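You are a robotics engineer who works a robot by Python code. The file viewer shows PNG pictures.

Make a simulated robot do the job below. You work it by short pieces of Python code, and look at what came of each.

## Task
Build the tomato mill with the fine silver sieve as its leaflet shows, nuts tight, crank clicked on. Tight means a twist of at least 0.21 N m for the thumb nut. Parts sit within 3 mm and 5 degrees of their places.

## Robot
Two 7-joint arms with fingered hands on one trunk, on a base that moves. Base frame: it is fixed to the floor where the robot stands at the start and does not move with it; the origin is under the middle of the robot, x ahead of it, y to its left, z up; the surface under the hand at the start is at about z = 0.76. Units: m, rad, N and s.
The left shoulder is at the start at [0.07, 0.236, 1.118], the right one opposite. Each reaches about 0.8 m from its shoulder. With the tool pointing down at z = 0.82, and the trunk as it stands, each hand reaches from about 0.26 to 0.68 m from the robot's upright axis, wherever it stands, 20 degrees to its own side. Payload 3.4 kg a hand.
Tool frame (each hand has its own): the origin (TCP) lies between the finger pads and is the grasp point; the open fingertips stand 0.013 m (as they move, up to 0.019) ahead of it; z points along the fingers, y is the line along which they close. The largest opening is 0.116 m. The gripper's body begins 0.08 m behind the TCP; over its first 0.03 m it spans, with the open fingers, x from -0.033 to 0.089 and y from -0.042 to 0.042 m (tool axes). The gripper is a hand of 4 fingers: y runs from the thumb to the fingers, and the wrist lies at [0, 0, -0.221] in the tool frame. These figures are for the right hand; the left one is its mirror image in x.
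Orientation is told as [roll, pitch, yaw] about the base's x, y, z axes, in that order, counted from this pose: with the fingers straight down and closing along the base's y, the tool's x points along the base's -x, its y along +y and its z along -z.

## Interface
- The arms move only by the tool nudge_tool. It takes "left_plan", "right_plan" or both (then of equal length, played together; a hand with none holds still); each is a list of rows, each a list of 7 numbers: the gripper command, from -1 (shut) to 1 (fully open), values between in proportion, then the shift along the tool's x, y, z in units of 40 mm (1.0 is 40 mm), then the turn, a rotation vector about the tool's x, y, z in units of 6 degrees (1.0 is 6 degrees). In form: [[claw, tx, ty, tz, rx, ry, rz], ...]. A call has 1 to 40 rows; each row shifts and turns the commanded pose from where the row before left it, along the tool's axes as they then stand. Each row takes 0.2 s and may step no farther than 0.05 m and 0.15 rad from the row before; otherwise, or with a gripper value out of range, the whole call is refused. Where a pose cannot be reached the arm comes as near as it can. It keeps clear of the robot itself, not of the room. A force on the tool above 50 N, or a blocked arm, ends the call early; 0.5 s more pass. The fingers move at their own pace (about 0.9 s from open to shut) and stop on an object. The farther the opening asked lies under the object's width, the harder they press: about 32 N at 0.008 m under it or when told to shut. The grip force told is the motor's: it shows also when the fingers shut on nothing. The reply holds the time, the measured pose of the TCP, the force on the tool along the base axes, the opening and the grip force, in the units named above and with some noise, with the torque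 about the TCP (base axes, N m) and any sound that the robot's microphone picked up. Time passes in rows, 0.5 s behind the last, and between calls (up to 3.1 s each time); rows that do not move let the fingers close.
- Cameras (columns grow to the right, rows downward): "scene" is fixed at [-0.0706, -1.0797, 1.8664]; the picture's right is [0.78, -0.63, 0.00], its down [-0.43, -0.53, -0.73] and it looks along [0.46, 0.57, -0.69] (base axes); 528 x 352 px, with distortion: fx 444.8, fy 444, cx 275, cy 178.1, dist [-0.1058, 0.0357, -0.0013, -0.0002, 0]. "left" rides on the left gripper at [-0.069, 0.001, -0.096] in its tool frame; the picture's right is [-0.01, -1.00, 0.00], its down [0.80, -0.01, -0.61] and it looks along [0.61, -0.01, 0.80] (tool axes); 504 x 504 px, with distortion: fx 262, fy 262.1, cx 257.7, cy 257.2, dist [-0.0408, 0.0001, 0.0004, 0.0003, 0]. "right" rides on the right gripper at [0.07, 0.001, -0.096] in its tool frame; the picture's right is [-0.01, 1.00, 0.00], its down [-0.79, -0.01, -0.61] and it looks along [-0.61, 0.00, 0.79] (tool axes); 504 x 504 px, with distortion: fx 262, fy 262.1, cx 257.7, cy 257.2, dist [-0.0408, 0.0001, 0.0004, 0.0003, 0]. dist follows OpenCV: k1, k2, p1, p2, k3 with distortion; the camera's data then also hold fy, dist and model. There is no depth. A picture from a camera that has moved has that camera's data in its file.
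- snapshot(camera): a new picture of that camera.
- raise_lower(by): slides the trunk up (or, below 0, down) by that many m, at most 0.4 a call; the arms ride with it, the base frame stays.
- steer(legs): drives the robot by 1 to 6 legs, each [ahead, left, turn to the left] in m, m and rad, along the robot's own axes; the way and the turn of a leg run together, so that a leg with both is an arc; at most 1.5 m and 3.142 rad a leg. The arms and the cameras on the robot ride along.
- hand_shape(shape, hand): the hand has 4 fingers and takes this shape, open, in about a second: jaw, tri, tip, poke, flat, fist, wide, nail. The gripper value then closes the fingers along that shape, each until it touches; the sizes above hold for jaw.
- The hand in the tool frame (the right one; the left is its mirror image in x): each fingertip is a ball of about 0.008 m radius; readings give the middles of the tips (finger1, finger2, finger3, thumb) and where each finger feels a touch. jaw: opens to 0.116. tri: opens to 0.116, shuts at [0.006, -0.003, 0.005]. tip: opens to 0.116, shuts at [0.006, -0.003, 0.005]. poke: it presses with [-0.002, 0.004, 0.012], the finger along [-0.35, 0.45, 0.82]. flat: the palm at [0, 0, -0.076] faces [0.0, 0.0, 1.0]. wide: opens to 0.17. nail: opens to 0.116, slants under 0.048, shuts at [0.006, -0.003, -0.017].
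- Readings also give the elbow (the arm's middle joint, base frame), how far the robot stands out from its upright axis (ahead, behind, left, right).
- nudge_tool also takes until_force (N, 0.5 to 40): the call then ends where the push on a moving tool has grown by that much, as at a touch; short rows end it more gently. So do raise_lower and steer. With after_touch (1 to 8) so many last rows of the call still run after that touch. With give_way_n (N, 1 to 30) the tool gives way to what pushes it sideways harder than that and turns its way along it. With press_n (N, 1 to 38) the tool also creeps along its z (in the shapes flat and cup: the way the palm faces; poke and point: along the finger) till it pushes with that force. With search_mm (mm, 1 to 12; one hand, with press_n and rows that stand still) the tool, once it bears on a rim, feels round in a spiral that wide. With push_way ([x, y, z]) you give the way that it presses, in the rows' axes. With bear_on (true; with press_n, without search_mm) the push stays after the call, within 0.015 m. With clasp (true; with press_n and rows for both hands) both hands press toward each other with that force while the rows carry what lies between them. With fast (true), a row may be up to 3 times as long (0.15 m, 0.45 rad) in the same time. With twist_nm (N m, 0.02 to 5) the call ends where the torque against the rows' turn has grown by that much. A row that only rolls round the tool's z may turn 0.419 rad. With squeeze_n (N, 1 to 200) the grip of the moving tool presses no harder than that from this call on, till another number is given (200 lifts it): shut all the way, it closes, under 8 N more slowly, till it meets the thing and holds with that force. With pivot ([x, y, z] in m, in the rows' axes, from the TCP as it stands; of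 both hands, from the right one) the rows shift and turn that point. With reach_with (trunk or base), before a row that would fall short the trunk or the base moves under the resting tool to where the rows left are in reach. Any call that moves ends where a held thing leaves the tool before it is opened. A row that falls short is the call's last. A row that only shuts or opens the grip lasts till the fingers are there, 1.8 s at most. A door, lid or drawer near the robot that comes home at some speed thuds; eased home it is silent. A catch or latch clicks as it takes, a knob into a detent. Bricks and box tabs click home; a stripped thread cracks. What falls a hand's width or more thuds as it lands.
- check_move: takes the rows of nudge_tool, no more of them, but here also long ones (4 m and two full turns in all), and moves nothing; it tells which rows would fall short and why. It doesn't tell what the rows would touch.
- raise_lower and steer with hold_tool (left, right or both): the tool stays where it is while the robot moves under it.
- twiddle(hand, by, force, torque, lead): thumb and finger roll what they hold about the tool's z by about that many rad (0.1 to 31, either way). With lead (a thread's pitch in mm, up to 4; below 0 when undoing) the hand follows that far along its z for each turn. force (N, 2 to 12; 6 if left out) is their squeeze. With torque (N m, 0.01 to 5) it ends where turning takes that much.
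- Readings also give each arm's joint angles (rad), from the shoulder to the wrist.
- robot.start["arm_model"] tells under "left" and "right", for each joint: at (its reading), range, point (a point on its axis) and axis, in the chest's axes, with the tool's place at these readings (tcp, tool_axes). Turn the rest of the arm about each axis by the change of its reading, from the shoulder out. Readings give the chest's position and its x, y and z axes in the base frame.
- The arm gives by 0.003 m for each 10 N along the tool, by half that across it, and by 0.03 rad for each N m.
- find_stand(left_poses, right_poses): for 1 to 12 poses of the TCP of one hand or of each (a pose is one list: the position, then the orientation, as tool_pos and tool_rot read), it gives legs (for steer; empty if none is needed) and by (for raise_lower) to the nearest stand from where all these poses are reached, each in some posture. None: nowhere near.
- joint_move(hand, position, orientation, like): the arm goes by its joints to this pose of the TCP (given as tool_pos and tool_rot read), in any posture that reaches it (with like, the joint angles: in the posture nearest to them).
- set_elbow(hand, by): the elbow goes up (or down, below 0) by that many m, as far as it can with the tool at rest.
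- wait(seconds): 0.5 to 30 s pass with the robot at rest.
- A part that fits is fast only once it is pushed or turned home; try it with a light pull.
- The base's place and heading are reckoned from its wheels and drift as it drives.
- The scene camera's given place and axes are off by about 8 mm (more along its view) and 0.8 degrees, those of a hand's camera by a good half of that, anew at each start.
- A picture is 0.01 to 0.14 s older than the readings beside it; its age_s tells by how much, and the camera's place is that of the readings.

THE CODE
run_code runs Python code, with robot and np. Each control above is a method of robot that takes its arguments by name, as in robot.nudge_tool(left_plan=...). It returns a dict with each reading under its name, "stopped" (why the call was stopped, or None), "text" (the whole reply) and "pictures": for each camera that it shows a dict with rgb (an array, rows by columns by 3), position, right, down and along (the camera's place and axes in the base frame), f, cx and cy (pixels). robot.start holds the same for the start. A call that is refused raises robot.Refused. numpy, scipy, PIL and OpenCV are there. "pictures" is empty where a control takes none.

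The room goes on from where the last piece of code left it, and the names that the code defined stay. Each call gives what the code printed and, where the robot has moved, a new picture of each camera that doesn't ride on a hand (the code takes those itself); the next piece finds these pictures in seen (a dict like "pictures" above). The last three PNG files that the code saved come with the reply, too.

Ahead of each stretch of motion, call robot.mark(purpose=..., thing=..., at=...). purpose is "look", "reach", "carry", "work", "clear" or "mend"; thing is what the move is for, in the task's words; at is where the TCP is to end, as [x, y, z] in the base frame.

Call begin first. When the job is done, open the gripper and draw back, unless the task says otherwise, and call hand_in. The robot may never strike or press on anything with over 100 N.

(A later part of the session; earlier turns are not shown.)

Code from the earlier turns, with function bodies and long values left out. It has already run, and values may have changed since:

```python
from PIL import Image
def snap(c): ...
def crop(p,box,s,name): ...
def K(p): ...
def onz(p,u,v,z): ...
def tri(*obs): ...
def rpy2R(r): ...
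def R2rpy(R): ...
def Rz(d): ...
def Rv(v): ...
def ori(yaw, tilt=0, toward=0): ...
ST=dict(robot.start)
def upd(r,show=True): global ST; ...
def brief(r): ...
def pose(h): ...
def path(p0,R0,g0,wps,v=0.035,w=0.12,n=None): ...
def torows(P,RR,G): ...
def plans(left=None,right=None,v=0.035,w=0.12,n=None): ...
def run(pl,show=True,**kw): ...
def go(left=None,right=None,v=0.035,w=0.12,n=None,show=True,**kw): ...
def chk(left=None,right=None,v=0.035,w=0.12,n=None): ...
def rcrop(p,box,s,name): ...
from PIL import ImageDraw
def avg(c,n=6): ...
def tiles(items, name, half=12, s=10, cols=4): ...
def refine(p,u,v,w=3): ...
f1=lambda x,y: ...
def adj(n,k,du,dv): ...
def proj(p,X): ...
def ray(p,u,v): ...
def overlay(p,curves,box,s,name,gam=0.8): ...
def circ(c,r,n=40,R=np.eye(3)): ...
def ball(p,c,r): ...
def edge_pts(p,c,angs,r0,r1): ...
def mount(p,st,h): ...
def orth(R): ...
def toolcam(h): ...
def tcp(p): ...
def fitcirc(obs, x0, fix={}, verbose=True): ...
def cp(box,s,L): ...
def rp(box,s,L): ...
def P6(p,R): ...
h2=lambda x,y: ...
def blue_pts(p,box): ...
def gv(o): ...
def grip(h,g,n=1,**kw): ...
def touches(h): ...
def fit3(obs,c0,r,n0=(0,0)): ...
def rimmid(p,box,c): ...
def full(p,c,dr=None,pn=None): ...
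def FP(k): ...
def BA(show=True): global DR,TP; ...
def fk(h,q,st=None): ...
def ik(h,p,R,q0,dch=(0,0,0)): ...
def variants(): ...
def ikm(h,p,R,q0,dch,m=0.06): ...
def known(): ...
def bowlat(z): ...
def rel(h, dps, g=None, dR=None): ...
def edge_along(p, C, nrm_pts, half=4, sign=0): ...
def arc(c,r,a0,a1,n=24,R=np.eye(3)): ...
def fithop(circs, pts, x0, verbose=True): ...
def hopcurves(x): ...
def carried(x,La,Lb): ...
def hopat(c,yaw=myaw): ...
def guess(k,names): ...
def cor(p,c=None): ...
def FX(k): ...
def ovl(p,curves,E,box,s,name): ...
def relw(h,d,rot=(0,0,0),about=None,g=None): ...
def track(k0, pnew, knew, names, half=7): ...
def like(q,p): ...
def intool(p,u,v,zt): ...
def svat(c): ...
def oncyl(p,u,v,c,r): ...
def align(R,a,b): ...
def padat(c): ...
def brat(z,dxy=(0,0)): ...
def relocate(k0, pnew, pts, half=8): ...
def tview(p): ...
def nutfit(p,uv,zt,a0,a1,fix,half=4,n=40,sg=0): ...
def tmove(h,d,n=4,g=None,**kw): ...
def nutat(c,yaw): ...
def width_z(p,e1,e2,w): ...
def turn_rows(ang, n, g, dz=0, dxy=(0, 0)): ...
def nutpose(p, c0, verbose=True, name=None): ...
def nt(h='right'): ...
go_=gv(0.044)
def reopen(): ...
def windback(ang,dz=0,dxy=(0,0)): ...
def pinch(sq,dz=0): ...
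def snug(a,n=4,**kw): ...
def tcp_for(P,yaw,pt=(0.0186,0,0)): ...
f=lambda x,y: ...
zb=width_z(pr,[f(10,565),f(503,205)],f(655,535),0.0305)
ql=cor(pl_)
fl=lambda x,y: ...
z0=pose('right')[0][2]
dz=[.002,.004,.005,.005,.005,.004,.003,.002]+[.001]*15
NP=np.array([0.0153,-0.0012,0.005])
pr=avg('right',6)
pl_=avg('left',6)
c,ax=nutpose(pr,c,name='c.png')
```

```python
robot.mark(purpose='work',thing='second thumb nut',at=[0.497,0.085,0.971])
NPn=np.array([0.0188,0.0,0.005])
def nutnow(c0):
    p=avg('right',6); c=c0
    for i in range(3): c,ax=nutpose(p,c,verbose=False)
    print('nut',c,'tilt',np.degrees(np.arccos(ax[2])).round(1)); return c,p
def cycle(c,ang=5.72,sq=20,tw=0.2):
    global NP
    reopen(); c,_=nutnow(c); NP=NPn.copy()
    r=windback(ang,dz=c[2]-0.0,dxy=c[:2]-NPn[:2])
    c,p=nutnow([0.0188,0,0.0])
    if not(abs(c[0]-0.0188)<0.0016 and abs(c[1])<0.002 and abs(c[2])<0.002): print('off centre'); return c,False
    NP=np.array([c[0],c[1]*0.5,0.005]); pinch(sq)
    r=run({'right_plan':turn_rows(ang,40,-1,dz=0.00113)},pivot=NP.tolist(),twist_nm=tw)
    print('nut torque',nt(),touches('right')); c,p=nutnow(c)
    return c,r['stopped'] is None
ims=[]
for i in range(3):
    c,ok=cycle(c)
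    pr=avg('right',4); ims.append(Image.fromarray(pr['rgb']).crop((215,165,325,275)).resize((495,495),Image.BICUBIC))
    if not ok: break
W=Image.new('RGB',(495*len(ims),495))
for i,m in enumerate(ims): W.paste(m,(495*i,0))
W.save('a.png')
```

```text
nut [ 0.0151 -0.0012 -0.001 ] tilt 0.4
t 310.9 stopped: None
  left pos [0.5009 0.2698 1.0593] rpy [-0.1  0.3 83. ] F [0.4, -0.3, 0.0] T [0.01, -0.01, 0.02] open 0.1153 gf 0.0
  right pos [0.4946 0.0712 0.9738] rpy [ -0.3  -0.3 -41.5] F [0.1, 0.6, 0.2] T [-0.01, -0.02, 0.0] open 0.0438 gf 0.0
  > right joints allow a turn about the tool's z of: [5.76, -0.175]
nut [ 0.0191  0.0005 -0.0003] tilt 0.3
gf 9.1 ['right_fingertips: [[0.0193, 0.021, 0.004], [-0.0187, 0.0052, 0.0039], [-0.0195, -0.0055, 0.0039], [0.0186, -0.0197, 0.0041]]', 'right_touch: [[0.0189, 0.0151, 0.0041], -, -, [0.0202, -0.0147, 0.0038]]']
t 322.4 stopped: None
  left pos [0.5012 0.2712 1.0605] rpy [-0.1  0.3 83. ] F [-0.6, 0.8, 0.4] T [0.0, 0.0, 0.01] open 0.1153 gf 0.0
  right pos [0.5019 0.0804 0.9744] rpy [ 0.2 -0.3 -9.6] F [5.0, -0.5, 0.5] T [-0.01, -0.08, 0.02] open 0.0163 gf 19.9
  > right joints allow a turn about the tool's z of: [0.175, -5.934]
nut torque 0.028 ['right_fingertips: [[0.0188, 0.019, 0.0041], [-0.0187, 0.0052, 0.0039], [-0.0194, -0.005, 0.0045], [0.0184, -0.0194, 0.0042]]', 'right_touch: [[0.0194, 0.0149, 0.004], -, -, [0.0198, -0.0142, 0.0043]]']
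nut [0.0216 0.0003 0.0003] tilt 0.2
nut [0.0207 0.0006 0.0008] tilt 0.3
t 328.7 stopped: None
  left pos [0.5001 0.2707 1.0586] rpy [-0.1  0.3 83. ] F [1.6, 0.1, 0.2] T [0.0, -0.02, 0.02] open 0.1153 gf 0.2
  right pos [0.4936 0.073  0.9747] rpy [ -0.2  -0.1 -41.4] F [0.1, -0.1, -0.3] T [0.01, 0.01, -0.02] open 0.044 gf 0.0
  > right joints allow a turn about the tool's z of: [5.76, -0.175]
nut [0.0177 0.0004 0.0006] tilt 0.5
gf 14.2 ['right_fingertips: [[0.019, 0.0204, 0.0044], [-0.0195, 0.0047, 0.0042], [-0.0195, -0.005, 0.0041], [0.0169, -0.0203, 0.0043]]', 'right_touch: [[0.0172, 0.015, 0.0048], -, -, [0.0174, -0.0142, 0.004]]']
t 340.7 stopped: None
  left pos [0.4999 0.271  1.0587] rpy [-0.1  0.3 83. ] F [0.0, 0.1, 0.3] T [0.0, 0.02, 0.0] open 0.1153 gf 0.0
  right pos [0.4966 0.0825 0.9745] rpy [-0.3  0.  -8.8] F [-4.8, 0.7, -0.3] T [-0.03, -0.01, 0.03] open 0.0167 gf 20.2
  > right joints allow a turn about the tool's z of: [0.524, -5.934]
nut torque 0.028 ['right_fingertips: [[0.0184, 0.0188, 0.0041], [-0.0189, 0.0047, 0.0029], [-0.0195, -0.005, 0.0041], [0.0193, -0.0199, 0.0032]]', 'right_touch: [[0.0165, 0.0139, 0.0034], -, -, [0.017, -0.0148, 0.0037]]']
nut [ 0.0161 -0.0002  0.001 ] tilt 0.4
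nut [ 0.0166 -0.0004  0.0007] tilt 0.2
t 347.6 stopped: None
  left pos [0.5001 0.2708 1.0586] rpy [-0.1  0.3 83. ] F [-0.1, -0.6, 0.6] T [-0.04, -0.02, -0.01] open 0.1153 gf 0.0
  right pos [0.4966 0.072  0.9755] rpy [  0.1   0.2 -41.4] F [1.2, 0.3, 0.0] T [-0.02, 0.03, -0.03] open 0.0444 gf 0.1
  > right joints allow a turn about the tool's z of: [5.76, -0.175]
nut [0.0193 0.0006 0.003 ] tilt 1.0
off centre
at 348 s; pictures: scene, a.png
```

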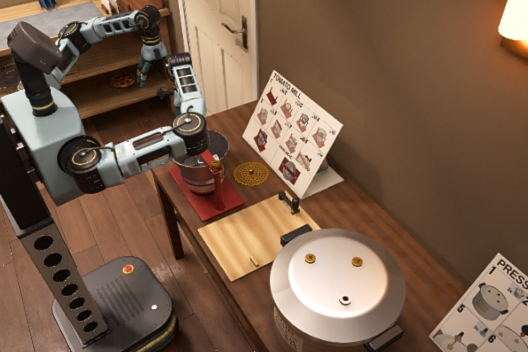

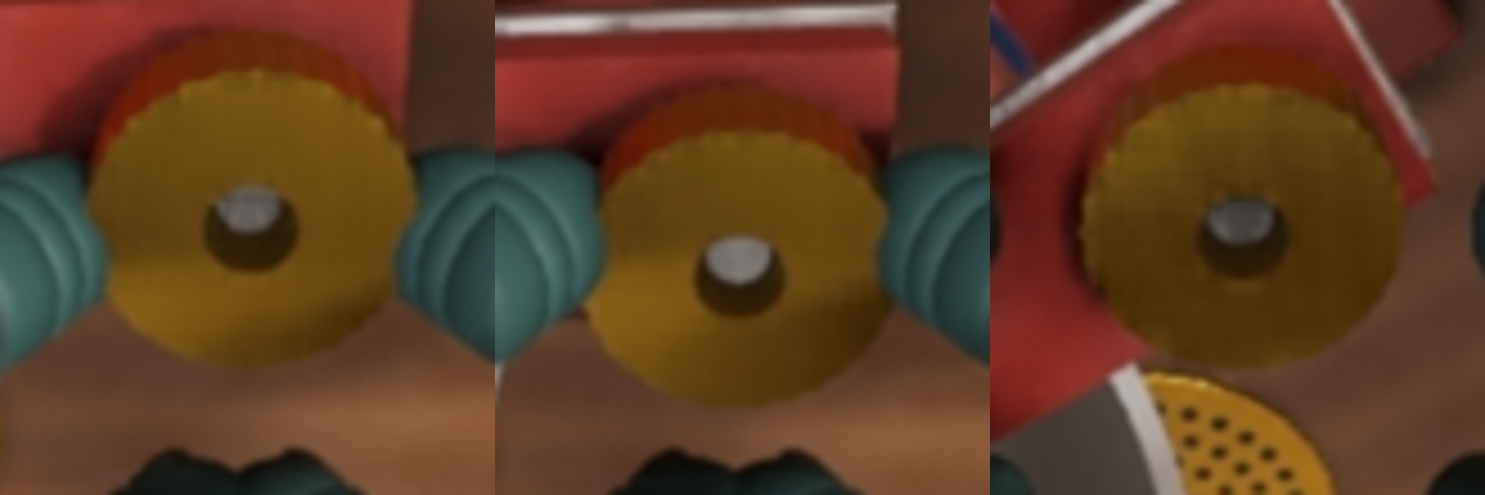

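```python
robot.mark(purpose='work',thing='second thumb nut',at=[0.499,0.082,0.971])
r=tmove('right',[0.0003,0.0004,0.003],2,show=False)
c,_=nutnow([0.0188,0,0.0005])
if abs(c[0]-0.0188)<0.0016 and abs(c[2])<0.0016:
    NP=np.array([c[0],c[1]*0.5,0.005]); pinch(20)
    r=run({'right_plan':turn_rows(5.72,40,-1,dz=0.00113)},pivot=NP.tolist(),twist_nm=0.2)
    print('nut torque',nt(),touches('right')); c,p=nutnow(c)
pr=avg('right',6); crop(pr,(200,150,340,290),7,'a.png')
```

```text
nut [ 0.0195  0.0001 -0.0005] tilt 1.2
gf 20.1 ['right_fingertips: [[0.0197, 0.0198, 0.004], [-0.019, 0.0047, 0.0033], [-0.0192, -0.0052, 0.0029], [0.0185, -0.0188, 0.0041]]', 'right_touch: [[0.0181, 0.0153, 0.0043], -, -, [0.0206, -0.0158, 0.0042]]']
t 359.9 stopped: None
  left pos [0.5002 0.2709 1.0586] rpy [-0.1  0.3 83. ] F [-0.9, 0.6, 0.2] T [0.0, -0.02, 0.0] open 0.1153 gf 0.0
  right pos [0.5012 0.0815 0.9711] rpy [-0.2  0.  -9.1] F [-0.7, 0.7, -0.3] T [-0.01, -0.07, 0.03] open 0.017 gf 20.1
  > right joints allow a turn about the tool's z of: [0.524, -5.934]
nut torque 0.041 ['right_fingertips: [[0.0192, 0.019, 0.0043], [-0.019, 0.0047, 0.0033], [-0.0192, -0.0052, 0.0029], [0.0185, -0.0188, 0.0041]]', 'right_touch: [[0.018, 0.0145, 0.0039], -, -, [0.019, -0.0146, 0.0039]]']
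nut [ 0.0202 -0.     -0.0011] tilt 1.3
at 360 s; pictures: scene, a.png
```

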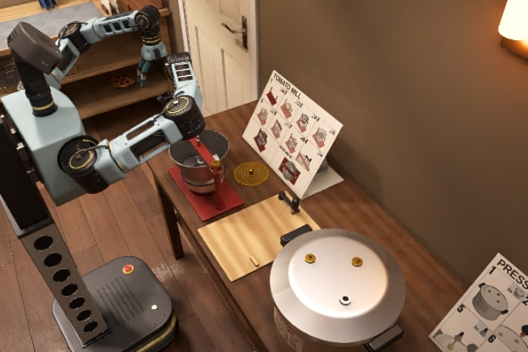

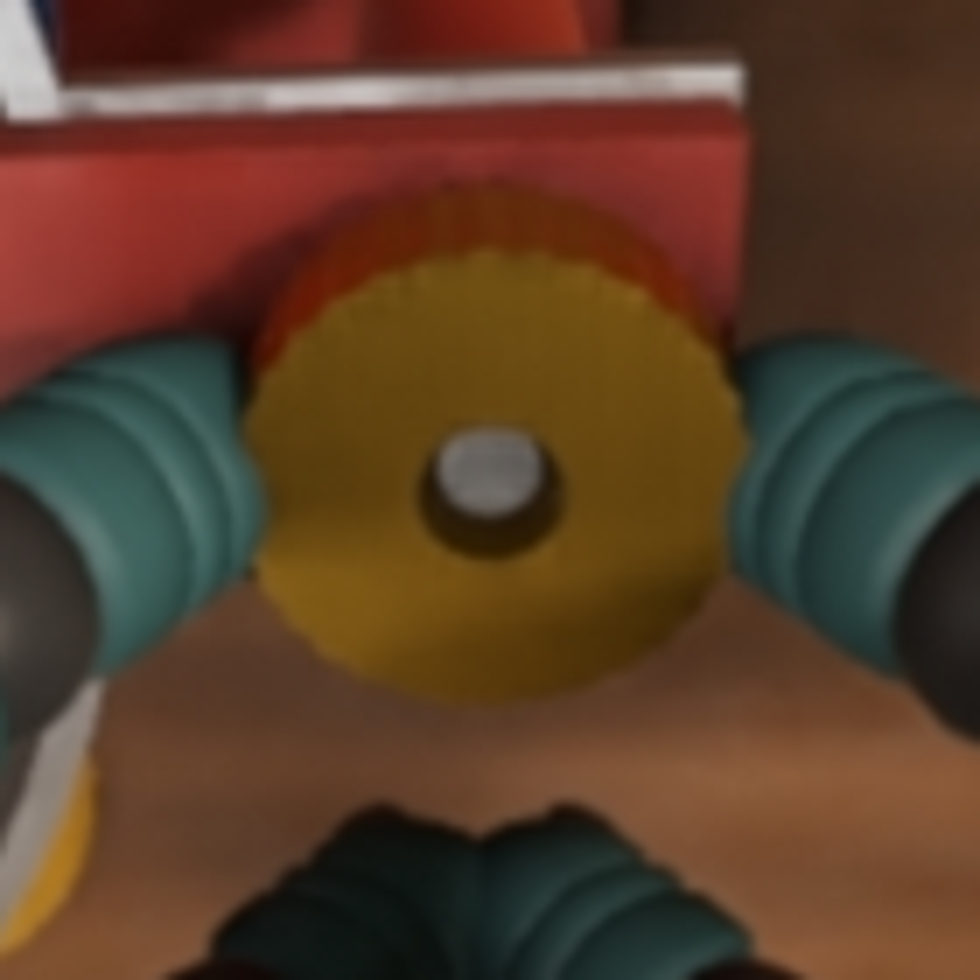

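```python
robot.mark(purpose='work',thing='second thumb nut',at=[0.478,0.10,0.970])
reopen(); c,_=nutnow(c); NP=NPn.copy()
r=windback(5.0,dz=c[2]-0.0,dxy=(c[:2]-NPn[:2])*0.7)
c,_=nutnow([0.0188,0,0.0005])
if abs(c[0]-0.0188)<0.0016 and abs(c[2])<0.0025:
    NP=np.array([c[0],c[1]*0.5,0.005]); pinch(22,float(c[2]) if c[2]>0.0008 else 0)
    r=run({'right_plan':turn_rows(5.0,36,-1,dz=0.0008)},pivot=NP.tolist(),twist_nm=0.2)
    print('nut torque',nt(),touches('right')); c,p=nutnow(c)
pr=avg('right',6); crop(pr,(200,150,340,290),7,'a.png')
```

```text
nut [ 0.02   -0.0007  0.0001] tilt 0.7
t 366.3 stopped: None
  left pos [0.5001 0.2707 1.0586] rpy [-0.1  0.3 83. ] F [-0.5, 0.4, -0.8] T [0.01, -0.01, 0.03] open 0.1153 gf 0.0
  right pos [0.4836 0.0661 0.9707] rpy [ -0.1  -0.1 -82.7] F [0.6, 0.1, 0.5] T [0.02, -0.01, 0.02] open 0.0445 gf 0.1
  > right joints allow a turn about the tool's z of: [5.061, -0.873]
nut [ 0.0192  0.0004 -0.0001] tilt 0.6
gf 21.9 ['right_fingertips: [[0.019, 0.0211, 0.005], [-0.0191, 0.0054, 0.0047], [-0.0186, -0.0067, 0.0045], [0.0193, -0.02, 0.0058]]', 'right_touch: [[0.0185, 0.0151, 0.005], -, -, [0.02, -0.0141, 0.0053]]']
t 374.9 stopped: stopped in row 28 (right hand): the torque grew by the amount asked; the commanded pose is now the measured one
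  left pos [0.5    0.2706 1.0587] rpy [-0.1  0.3 83. ] F [0.5, -0.5, -0.1] T [0.0, 0.0, 0.01] open 0.1153 gf 0.1
  right pos [0.492  0.1    0.9714] rpy [ 0.   0.1 59.4] F [-1.0, -0.8, 0.6] T [0.02, -0.02, 0.13] open 0.015 gf 22.1
  > right joints allow a turn about the tool's z of: [1.222, -4.712]
  > stopped in row 28 (right hand): the torque grew by the amount asked; the commanded pose is now the measured one
nut torque 0.138 ['right_fingertips: [[0.0189, 0.0197, 0.0041], [-0.019, 0.0055, 0.0039], [-0.0197, -0.0043, 0.0045], [0.018, -0.0192, 0.0045]]', 'right_touch: [[0.0178, 0.0143, 0.0047], -, -, [0.0192, -0.0145, 0.0036]]']
nut [0.0194 0.0007 0.0002] tilt 0.9
at 375 s; pictures: scene, a.png
```

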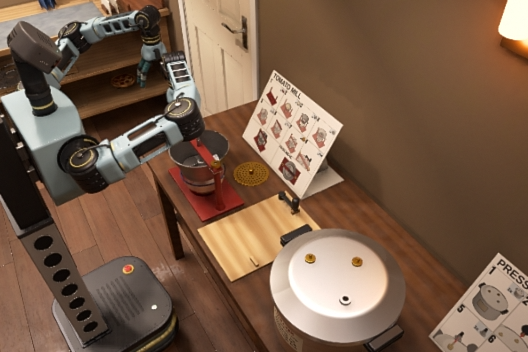

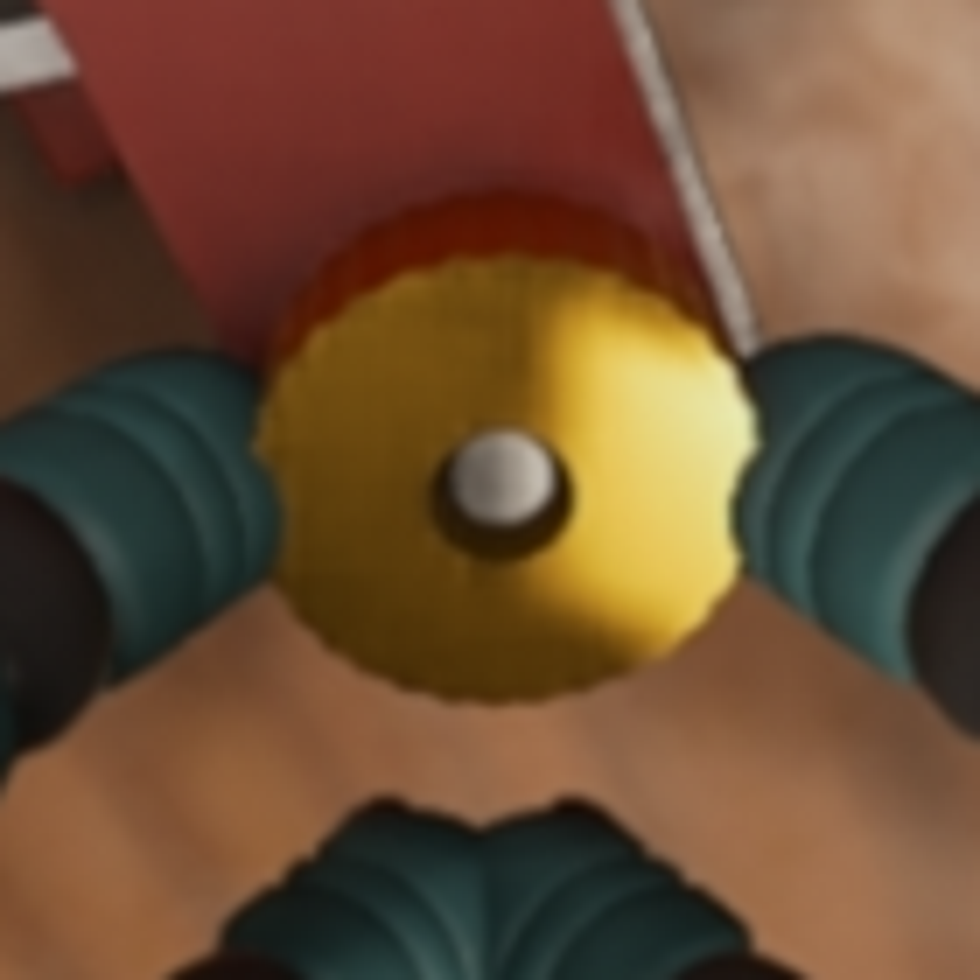

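```python
robot.mark(purpose='work',thing='second thumb nut',at=[0.496,0.096,0.971])
NP=np.array([0.0192,0.0003,0.005])
r=snug(0.27,7,squeeze_n=32)
pr=avg('right',6); crop(pr,(200,150,340,290),7,'a.png')
```

```text
yaw 43.9 F [7.5, 5.4, 0.4] T [0.01, -0.06, 0.15] nut 0.128 gf 32.2 None
['right_fingertips: [[0.0192, 0.0184, 0.0031], [-0.019, 0.0055, 0.0039], [-0.0197, -0.0043, 0.0045], [0.0175, -0.0181, 0.004]]', 'right_touch: [[0.0199, 0.0155, 0.0029], -, -, [0.0203, -0.0137, 0.0044]]']
['left_mean force: [-0.04, -0.08, -0.03]', 'right_mean force: [6.38, 4.69, -0.33]']
at 378 s; pictures: scene, a.png
```

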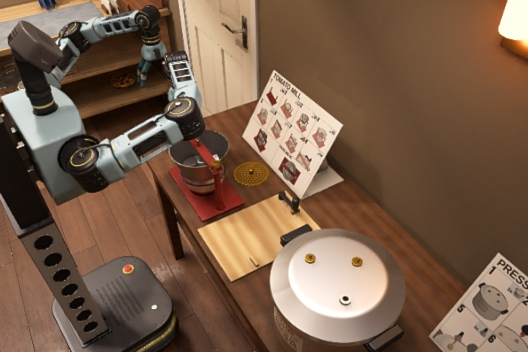

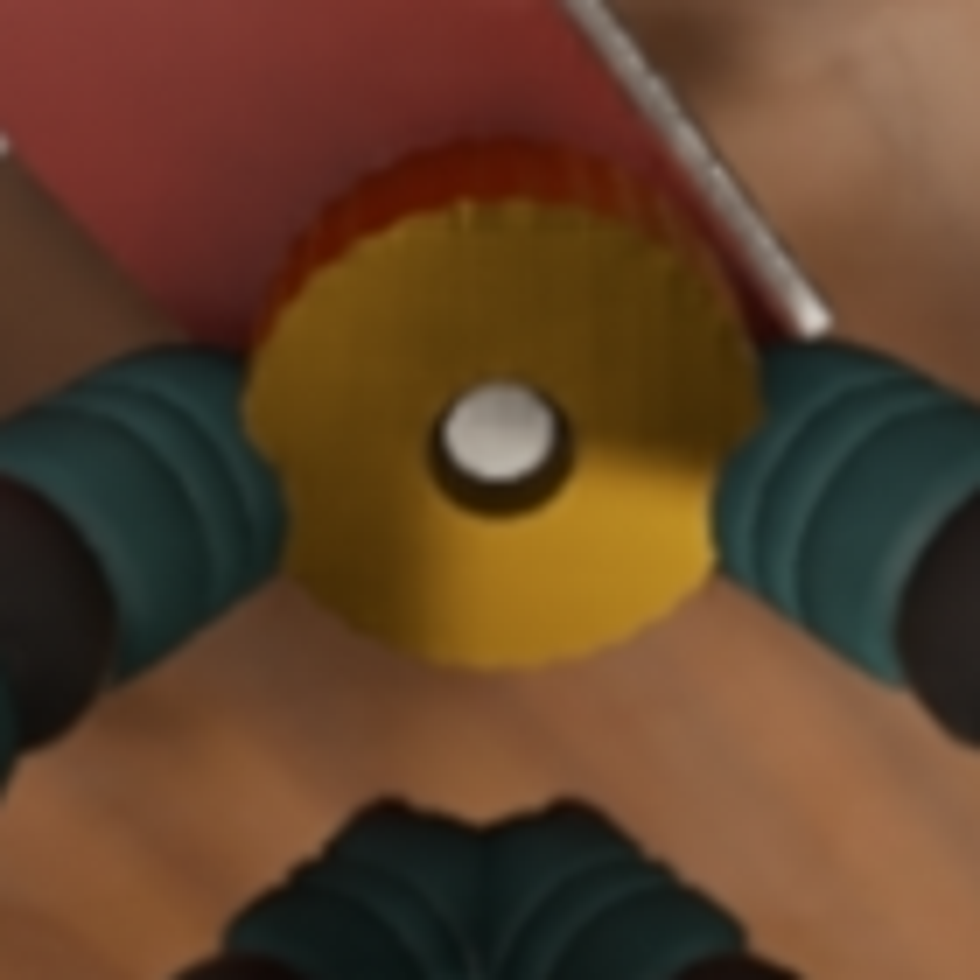

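```python
robot.mark(purpose='mend',thing='second thumb nut',at=[0.489,0.101,0.970])
c0=intool(pr,200+500/7-.5,150+450/7-.5,0.0005); c,_=nutnow(c0)
reopen(); pr=avg('right',4); c,_=nutnow(c-np.array([0.0012,0,0])); 
NP=np.array([0.0183,0,0.005])
r=run({'right_plan':turn_rows(-0.5,6,go_,dz=float(c[2])+0.0003,dxy=(c[:2]-NP[:2]))},pivot=NP.tolist())
c,pr=nutnow([0.0185,0,0.0]); nutpose(pr,c,name='c.png'); print(touches('right'))
pl_=avg('left',6); Image.fromarray(pl_['rgb']).resize((1008,1008),Image.BICUBIC).save('b.png')
```

```text
nut [ 0.0227  0.0006 -0.0004] tilt 0.6
nut [ 0.0231  0.0012 -0.0002] tilt 0.8
t 382.0 stopped: None
  left pos [0.5004 0.2709 1.0601] rpy [-0.2  0.2 83. ] F [0.3, 0.5, -0.4] T [0.02, -0.02, -0.02] open 0.1153 gf 0.1
  right pos [0.4823 0.0995 0.9711] rpy [ 0.3  0.2 72.8] F [0.1, -1.4, -0.5] T [-0.03, -0.02, 0.02] open 0.0443 gf 0.0
  > right joints allow a turn about the tool's z of: [1.396, -4.538]
nut [ 0.0176 -0.0023  0.0027] tilt 11.4
top [ 0.0178 -0.0023  0.0022] axis [-0.1645  0.1211  0.9789] tilt 11.8 bottom [ 0.0152 -0.0004  0.0178]
['right_fingertips: [[0.0193, 0.0308, 0.0036], [-0.0186, 0.0303, 0.0056], [-0.0199, -0.0303, 0.0047], [0.0193, -0.0291, 0.0042]]']
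at 382 s; pictures: scene, c.png, b.png
```

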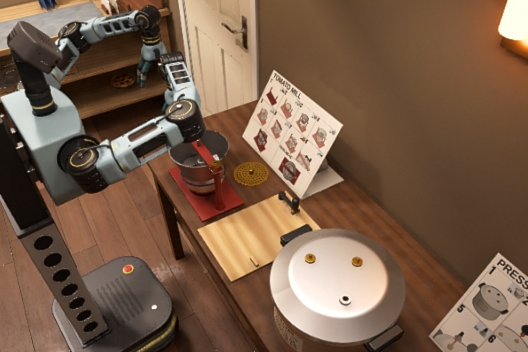

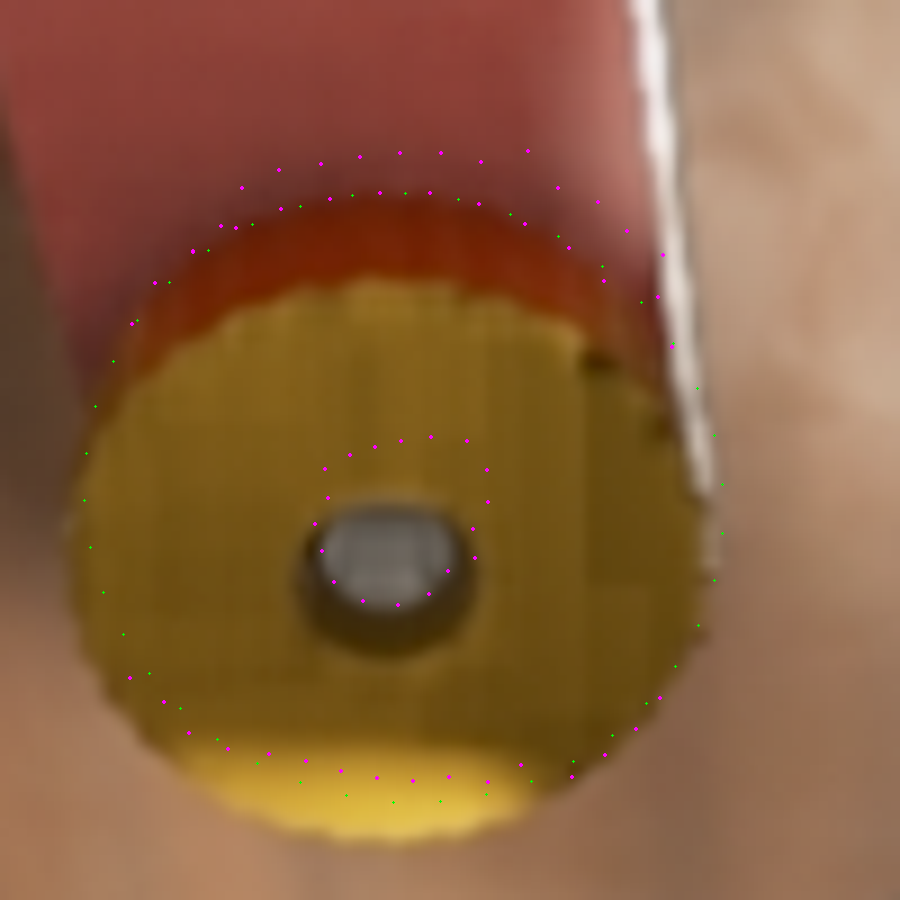

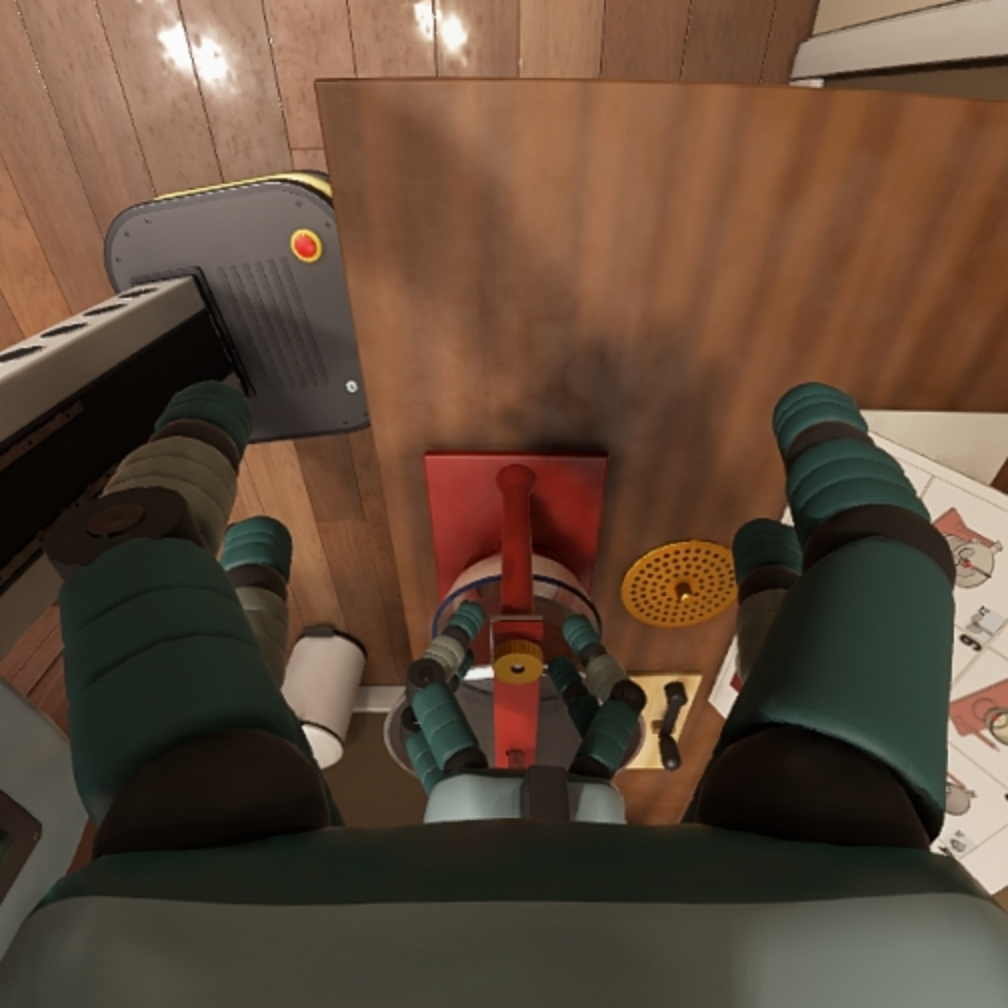

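```python
c0=intool(pr,220+388/9-.5,165+580/9-.5,0.0005); c,_=nutnow(c0)
tgt=np.array([0.0184,0,0.0])
for it in range(3):
    e=c-tgt
    if abs(e[0])<0.0007 and abs(e[1])<0.0012 and abs(e[2])<0.001: break
    r=tmove('right',e*0.75,3,show=False)
    pr=avg('right',6); best=None
    for k in (0.3,0.75,1.1,1.5):
        cc=c-e*k
        for i in range(3): cc,ax=nutpose(pr,cc,verbose=False)
        if best is None or ax[2]>best[1][2]: best=(cc,ax)
    c,ax=best; print(c,np.degrees(np.arccos(ax[2])))
nutpose(avg('right',6),c,name='c.png')
```

```text
nut [ 0.0155 -0.0029  0.0001] tilt 0.3
[ 0.0178 -0.0007  0.0001] 0.21379278859772863
top [ 0.0178 -0.0007  0.0001] axis [-0.0017 -0.0024  1.    ] tilt 0.2 bottom [ 0.0177 -0.0008  0.0161]
at 383 s; pictures: scene, c.png
```

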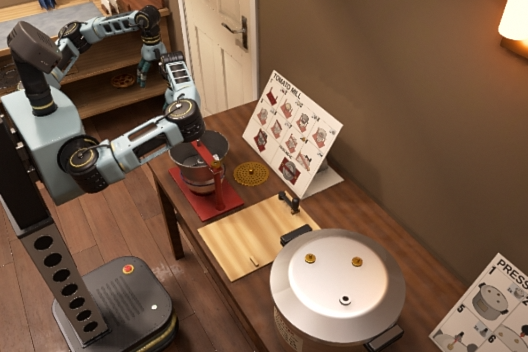

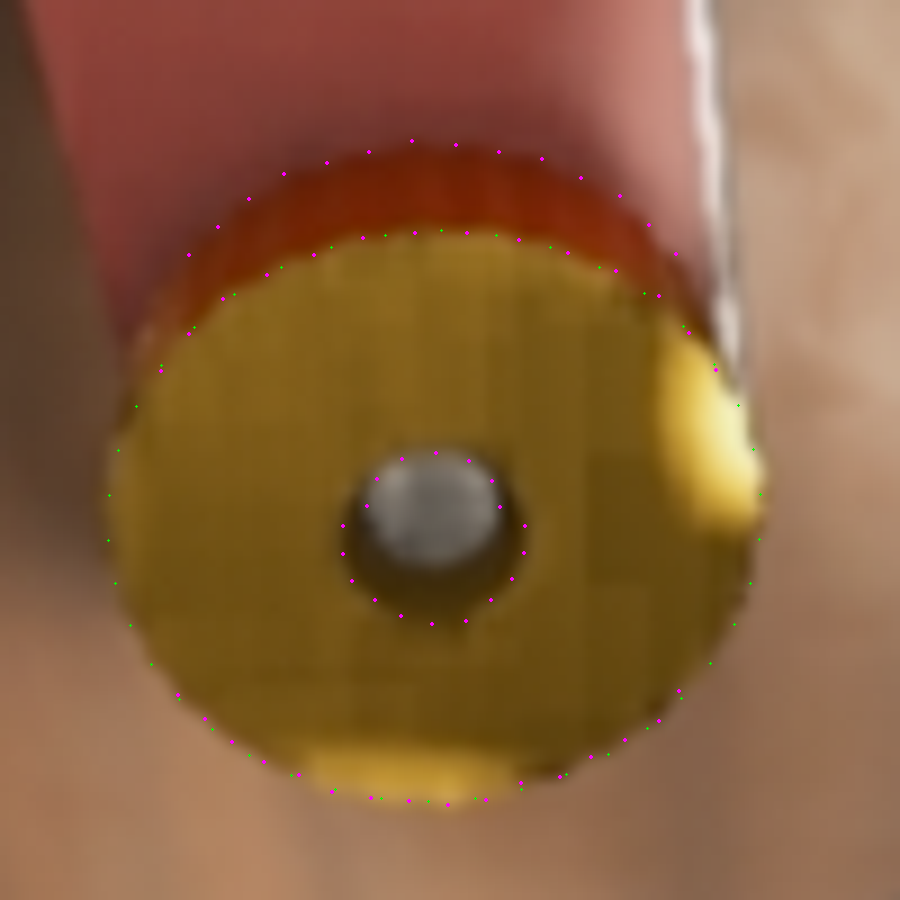

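```python
robot.mark(purpose='work',thing='second thumb nut',at=[0.487,0.099,0.971])
pinch(32); c,_=nutnow(c); print(ST['right_contact_force'])
NP=np.array([c[0],c[1],0.005])
r=snug(0.14,5); c,pr=nutnow(c); crop(pr,(200,150,340,290),7,'a.png')
```

```text
gf 32.1 ['right_fingertips: [[0.0195, 0.0189, 0.0035], [-0.0188, 0.0055, 0.0047], [-0.0196, -0.0049, 0.0034], [0.0193, -0.0194, 0.0032]]', 'right_touch: [[0.0191, 0.0142, 0.0042], -, -, [0.0179, -0.0137, 0.0038]]']
nut [ 0.0179 -0.0001 -0.    ] tilt 0.3
[0.7, -0.7, -1.2]
yaw 64.9 F [0.2, -0.8, 0.2] T [0.03, 0.06, 0.23] nut 0.221 gf 32.2 None
['right_fingertips: [[0.0195, 0.0189, 0.0035], [-0.0188, 0.0055, 0.0047], [-0.0196, -0.0049, 0.0034], [0.0184, -0.0193, 0.0034]]', 'right_touch: [[0.0194, 0.0136, 0.0033], -, -, [0.0176, -0.014, 0.0035]]']
['left_mean force: [0.1, 0.04, 0.0]', 'right_mean force: [0.38, -1.47, 0.26]']
nut [ 0.0177  0.0003 -0.0002] tilt 0.6
at 387 s; pictures: scene, a.png
```

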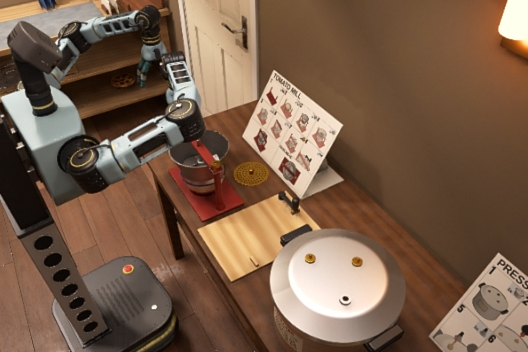

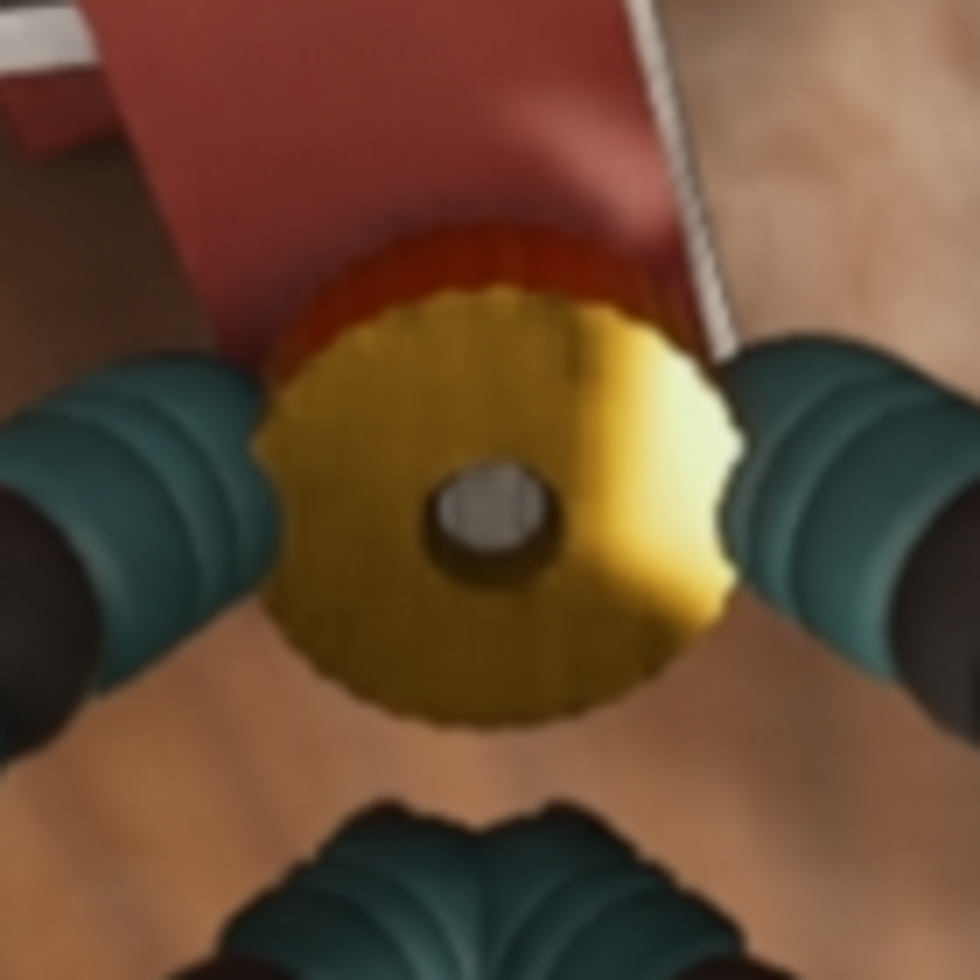

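```python
ims=[pr]
for i in range(3):
    NP=np.array([c[0],c[1],0.005])
    r=snug(0.15,5); tq=nt(); c,pr=nutnow(c); ims.append(pr)
    if tq>0.31 or abs(c[0]-0.0184)>0.002 or r['stopped']: break
W=Image.new('RGB',(480*len(ims),480))
for i,m in enumerate(ims): W.paste(Image.fromarray(m['rgb']).crop((230,178,310,258)).resize((480,480),Image.BICUBIC),(480*i,0))
W.save('a.png')
```

```text
yaw 56.5 F [0.5, -0.9, -1.0] T [0.02, 0.06, 0.38] nut 0.364 gf 32.0 None
['right_fingertips: [[0.0195, 0.0189, 0.0035], [-0.0188, 0.0055, 0.0047], [-0.0196, -0.0049, 0.0034], [0.0184, -0.0193, 0.0034]]', 'right_touch: [[0.0187, 0.0142, 0.0041], -, -, [0.0185, -0.0131, 0.0032]]']
['left_mean force: [0.18, -0.11, -0.17]', 'right_mean force: [0.69, -0.31, 0.22]']
nut [ 0.0182  0.0002 -0.0003] tilt 0.4
at 389 s; pictures: scene, a.png
```

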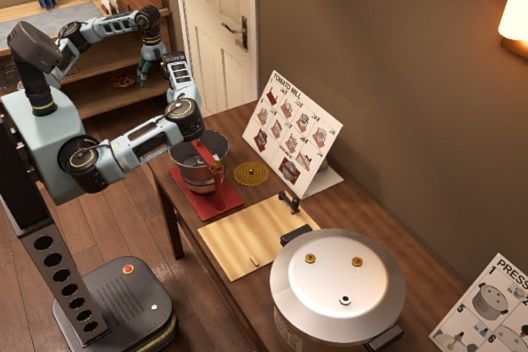

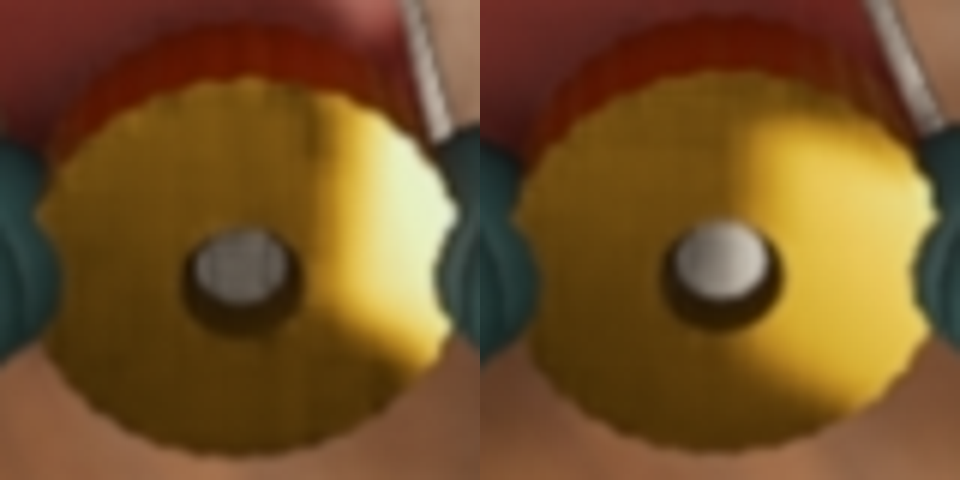

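```python
H0=np.array([0.6455,-0.2545,0.785])
cands=[]
for k,v in list(globals().items()):
    if isinstance(v,dict) and 'rgb' in v and 'position' in v and k[0] in 'LR':
        try:
            q=cor(v); uv=proj(q,np.array([0.641,-0.29,0.79])); d=np.linalg.norm(q['position']-H0); 
            uv=np.ravel(uv)
            if 20<uv[0]<484 and 20<uv[1]<405 and (H0-q['position'])@q['along']>0: cands.append((round(d,3),k,uv.round(0),q['position'].round(3)))
        except Exception as e: pass
for x in sorted(cands,key=lambda x:x[0])[:25]: print(x)
```

```text
(np.float64(0.219), 'R38', array([141., 175.]), array([ 0.561, -0.431,  0.883]))
(np.float64(0.219), 'R39', array([142., 176.]), array([ 0.561, -0.431,  0.883]))
(np.float64(0.222), 'RH2', array([290., 371.]), array([ 0.587, -0.446,  0.881]))
(np.float64(0.232), 'R32', array([132., 184.]), array([ 0.541, -0.349,  0.969]))
(np.float64(0.272), 'R33', array([154., 160.]), array([ 0.541, -0.347,  1.019]))
(np.float64(0.272), 'RH1', array([282., 283.]), array([ 0.588, -0.447,  0.968]))
(np.float64(0.287), 'R31', array([160., 156.]), array([ 0.54 , -0.348,  1.036]))
(np.float64(0.32), 'R27', array([ 93., 363.]), array([ 0.363, -0.314,  0.923]))
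(np.float64(0.331), 'R24', array([ 95., 368.]), array([ 0.352, -0.321,  0.924]))
(np.float64(0.419), 'R62', array([351., 252.]), array([ 0.429, -0.113,  1.115]))
(np.float64(0.428), 'R16', array([ 88., 171.]), array([ 0.39 , -0.376,  1.106]))
(np.float64(0.428), 'R17', array([ 88., 171.]), array([ 0.39 , -0.376,  1.106]))
(np.float64(0.428), 'R18', array([ 88., 171.]), array([ 0.39 , -0.376,  1.106]))
(np.float64(0.428), 'R19', array([ 88., 171.]), array([ 0.39 , -0.376,  1.106]))
(np.float64(0.428), 'R20', array([ 88., 171.]), array([ 0.39 , -0.376,  1.106]))
(np.float64(0.428), 'R21', array([ 88., 171.]), array([ 0.39 , -0.376,  1.106]))
(np.float64(0.428), 'R22', array([ 88., 171.]), array([ 0.39 , -0.376,  1.106]))
(np.float64(0.428), 'R23', array([ 88., 171.]), array([ 0.39 , -0.376,  1.106]))
(np.float64(0.429), 'R12', array([ 86., 169.]), array([ 0.389, -0.374,  1.107]))
(np.float64(0.429), 'R14', array([ 87., 169.]), array([ 0.39 , -0.374,  1.108]))
(np.float64(0.429), 'R15', array([ 87., 169.]), array([ 0.39 , -0.374,  1.108]))
(np.float64(0.43), 'R43', array([399., 312.]), array([0.469, 0.035, 1.05 ]))
(np.float64(0.43), 'R44', array([399., 311.]), array([0.469, 0.035, 1.05 ]))
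(np.float64(0.436), 'L1', array([86., 60.]), array([ 0.457, -0.053,  1.123]))
(np.float64(0.445), 'R42', array([393., 301.]), array([0.469, 0.037, 1.071]))
at 389 s; pictures: none, as the robot has not moved
```

```python
names=['R39','R32','RH2','RH1','R27','R33']
W=Image.new('RGB',(1500,1000)); BX={}
for i,k in enumerate(names):
    p=globals()[k]; uv=np.ravel(proj(cor(p),np.array([0.641,-0.295,0.797]))); h=62
    b=(int(uv[0]-h),int(uv[1]-h),int(uv[0]-h)+125,int(uv[1]-h)+125); BX[k]=b
    im=Image.fromarray((255*(p['rgb']/255.)**0.65).astype(np.uint8)).crop(b).resize((500,500),Image.BICUBIC); ImageDraw.Draw(im).text((4,4),k,fill=(0,255,255))
    W.paste(im,(500*(i%3),500*(i//3)))
W.save('a.png'); print(BX)
```

```text
{'R39': (362, 315, 487, 440), 'R32': (62, 119, 187, 244), 'RH2': (225, 315, 350, 440), 'RH1': (218, 222, 343, 347), 'R27': (22, 306, 147, 431), 'R33': (87, 95, 212, 220)}
at 389 s; pictures: a.png
```

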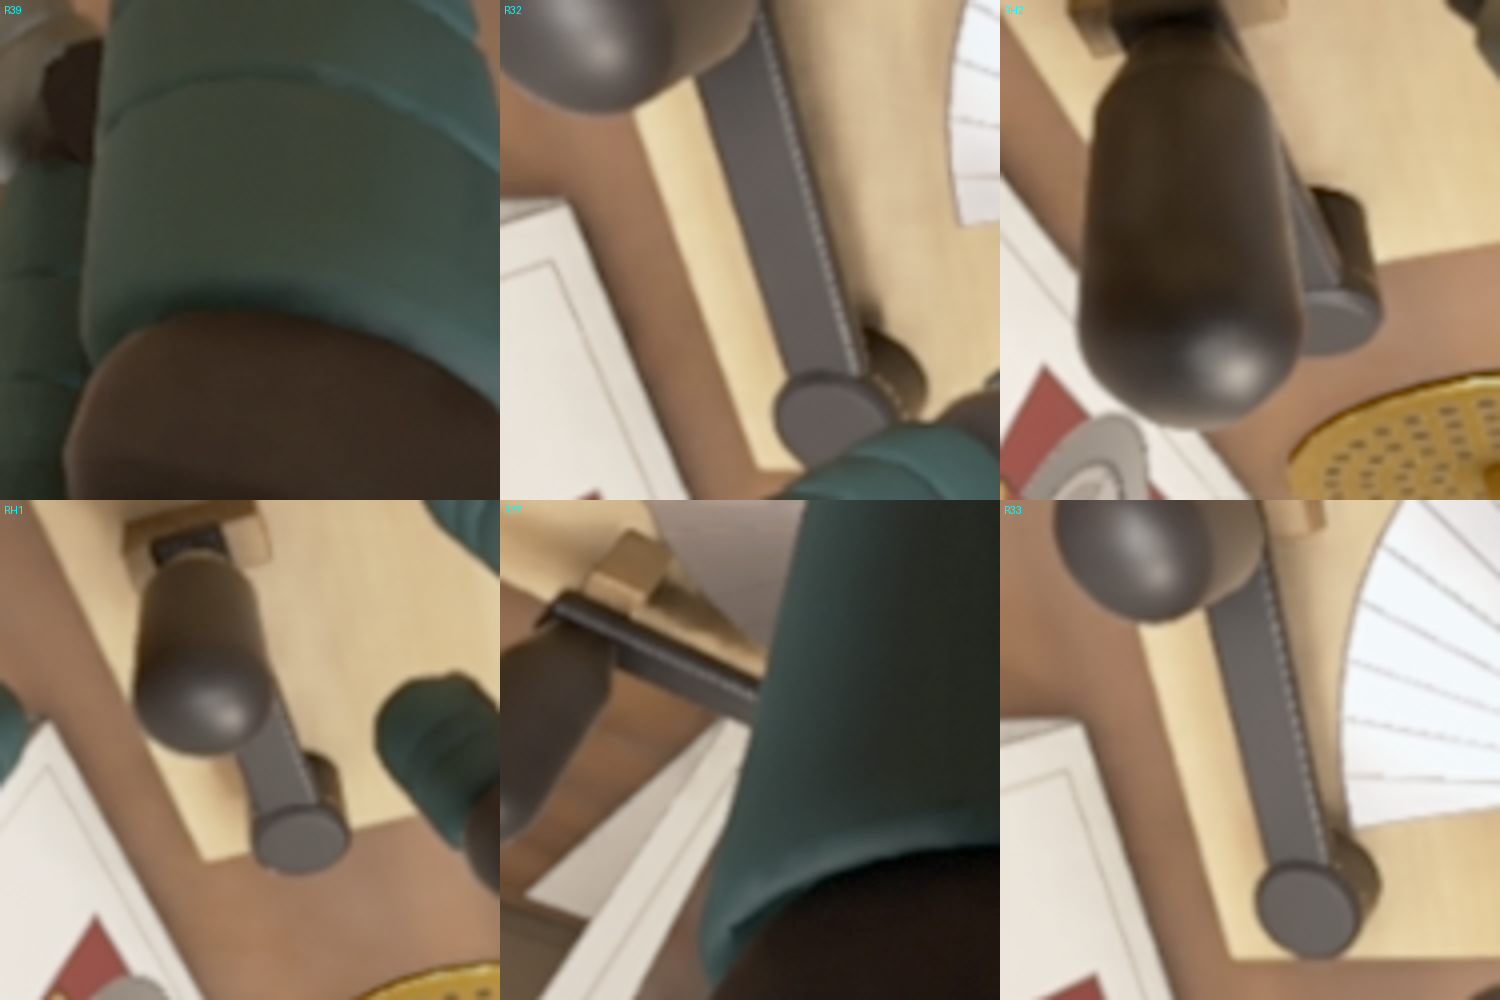

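```python
def U(k,x,y):
    i=names.index(k); b=BX[k]; return (cor(globals()[k]),b[0]+(x-500*(i%3))/4-.5,b[1]+(y-500*(i//3))/4-.5)
hub,e=tri(U('RH1',301,839),U('R33',1307,911),U('R32',835,425),U('RH2',1327,321)); print('hub top',hub,np.round(e,4))
kn,e=tri(U('RH1',204,690),U('R33',1137,540),U('RH2',1192,322),U('R32',585,15)); print('knob ball centre',kn,np.round(e,4))
for k,a,b in (('RH1',(252,839),(351,839)),('R33',(1257,905),(1357,920))):
    A=onz(*U(k,*a),hub[2]);B=onz(*U(k,*b),hub[2]); print('hub dia',np.linalg.norm(A-B))
print('knob dia',np.linalg.norm(onz(*U('RH1',135,690),kn[2])-onz(*U('RH1',273,690),kn[2])))
az=np.arctan2(*(kn-hub)[1::-1]); print('azimuth',np.degrees(az),'len',np.linalg.norm((kn-hub)[:2]))
for z in (0.784,0.787,0.790,0.793):
    d=np.array([np.cos(az),np.sin(az),0]); nn=np.array([-d[1],d[0],0])
    print(z,[[round(float((onz(*U(k,*xy),z)-hub)@nn),4) for xy in pts] for k,pts in (('R32',[(712,130),(797,130),(780,340),(858,340)]),('R33',[(1222,680),(1290,680),(1258,830),(1322,830)]),('RH1',[(240,760),(298,760)]))])
```

```text
hub top [ 0.6428 -0.2572  0.7918] [0.0011 0.001  0.0004 0.0015]
knob ball centre [ 0.6337 -0.3373  0.8261] [0.0009 0.0004 0.0008 0.0009]
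hub dia 0.02438386427165039
hub dia 0.02327331151045979
knob dia 0.02429802160777048
azimuth -96.45997627355479 len 0.08061620721458802
0.784 [[0.0101, -0.0049, 0.0099, -0.0056], [0.0103, -0.0044, 0.0108, -0.0042], [0.0088, -0.0044]]
0.787 [[0.0085, -0.0063, 0.0083, -0.007], [0.009, -0.0055, 0.0095, -0.0053], [0.0081, -0.0048]]
0.79 [[0.0068, -0.0077, 0.0066, -0.0083], [0.0077, -0.0066, 0.0082, -0.0064], [0.0074, -0.0053]]
0.793 [[0.0052, -0.0091, 0.005, -0.0097], [0.0064, -0.0077, 0.0069, -0.0076], [0.0068, -0.0058]]
at 389 s; pictures: none, as the robot has not moved
```

```python
HUB=np.array([0.6428,-0.2572,0.7918]); YC=263.5
p,R=pose('right'); t,Rt=tcp_for(HUB,YC,(0.0188,0,-0.0008))
WR=[(p+[0,0,0.02],R,go_),(p+[0.004,-0.004,0.05],ori(62),go_),(np.array([0.545,-0.04,1.045]),ori(130),go_),(np.array([0.605,-0.18,0.99]),ori(200),go_),(t+[-0.005,0.005,0.11],ori(255),go_),(t+[0,0,0.07],Rt,go_)]
r=chk(right=WR+[(t,Rt,go_)],n=40,v=0.03,w=0.145)
print(t)
ts,_=tcp_for([0.466,-0.039,1.001],263,(0.0188,0,0))
print(robot.find_stand(right_poses=[t.tolist()+[0,0,float(np.radians(YC-360))],ts.tolist()+[0,0,float(np.radians(YC-360))]]))
```

```text
40 rows: every row is in reach
right fingertips at the last pose, as now bent (base frame): [[0.658, -0.261, 0.788], [0.639, -0.297, 0.787], [0.629, -0.296, 0.787], [0.62, -0.257, 0.788]]
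[ 0.6407 -0.2759  0.791 ]
{'stopped': None, 'text': 'legs: [[0.15, 0.0, 0.0]]\nby: 0.0', 'legs': [[0.15, 0.0, 0.0]], 'by': 0.0, 'pictures': {}}
at 389 s; pictures: scene
```

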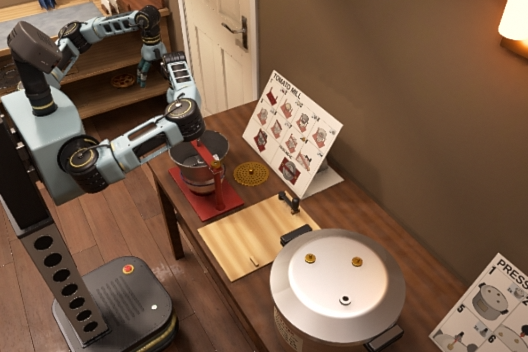

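```python
robot.mark(purpose='clear',thing='second thumb nut',at=(p+[0,0,0.05]).tolist())
r=grip('right',go_,1,show=False,squeeze_n=20)
if ST['right_opening']<0.04: r=grip('right',go_,2,show=False)
assert ST['right_opening']>0.04
p,R=pose('right')
WR=[(p+[0,0,0.02],R,go_),(p+[0.004,-0.004,0.05],ori(62),go_),(np.array([0.545,-0.04,1.045]),ori(130),go_),(np.array([0.605,-0.18,0.99]),ori(200),go_),(t+[-0.005,0.005,0.11],ori(255),go_),(t+[0,0,0.06],Rt,go_)]
robot.mark(purpose='reach',thing='crank',at=(t+[0,0,0.06]).tolist())
r=go(right=WR,v=0.03,w=0.145,n=34)
RC1=pr=avg('right',8); Image.fromarray(pr['rgb']).resize((1008,1008),Image.BICUBIC).save('a.png')
pl_=avg('left',6); crop(pl_,(200,290,360,420),6,'b.png')
overlay(pr,[circ(HUB,0.012),circ([HUB[0],HUB[1],0.7698],0.012)],(215,130,325,300),6,'c.png')
```

```text
t 398.2 stopped: None
  left pos [0.5012 0.2694 1.0605] rpy [-0.2  0.2 83. ] F [-0.6, 0.7, 0.6] T [0.0, -0.02, 0.01] open 0.1153 gf 0.1
  right pos [ 0.6414 -0.2761  0.851 ] rpy [ -0.1   0.1 -96.4] F [-0.3, -0.4, -0.1] T [-0.01, 0.05, 0.01] open 0.0441 gf 0.2
  > right joints allow a turn about the tool's z of: [5.934, 0.0]
at 398 s; pictures: scene, a.png, b.png, c.png
```

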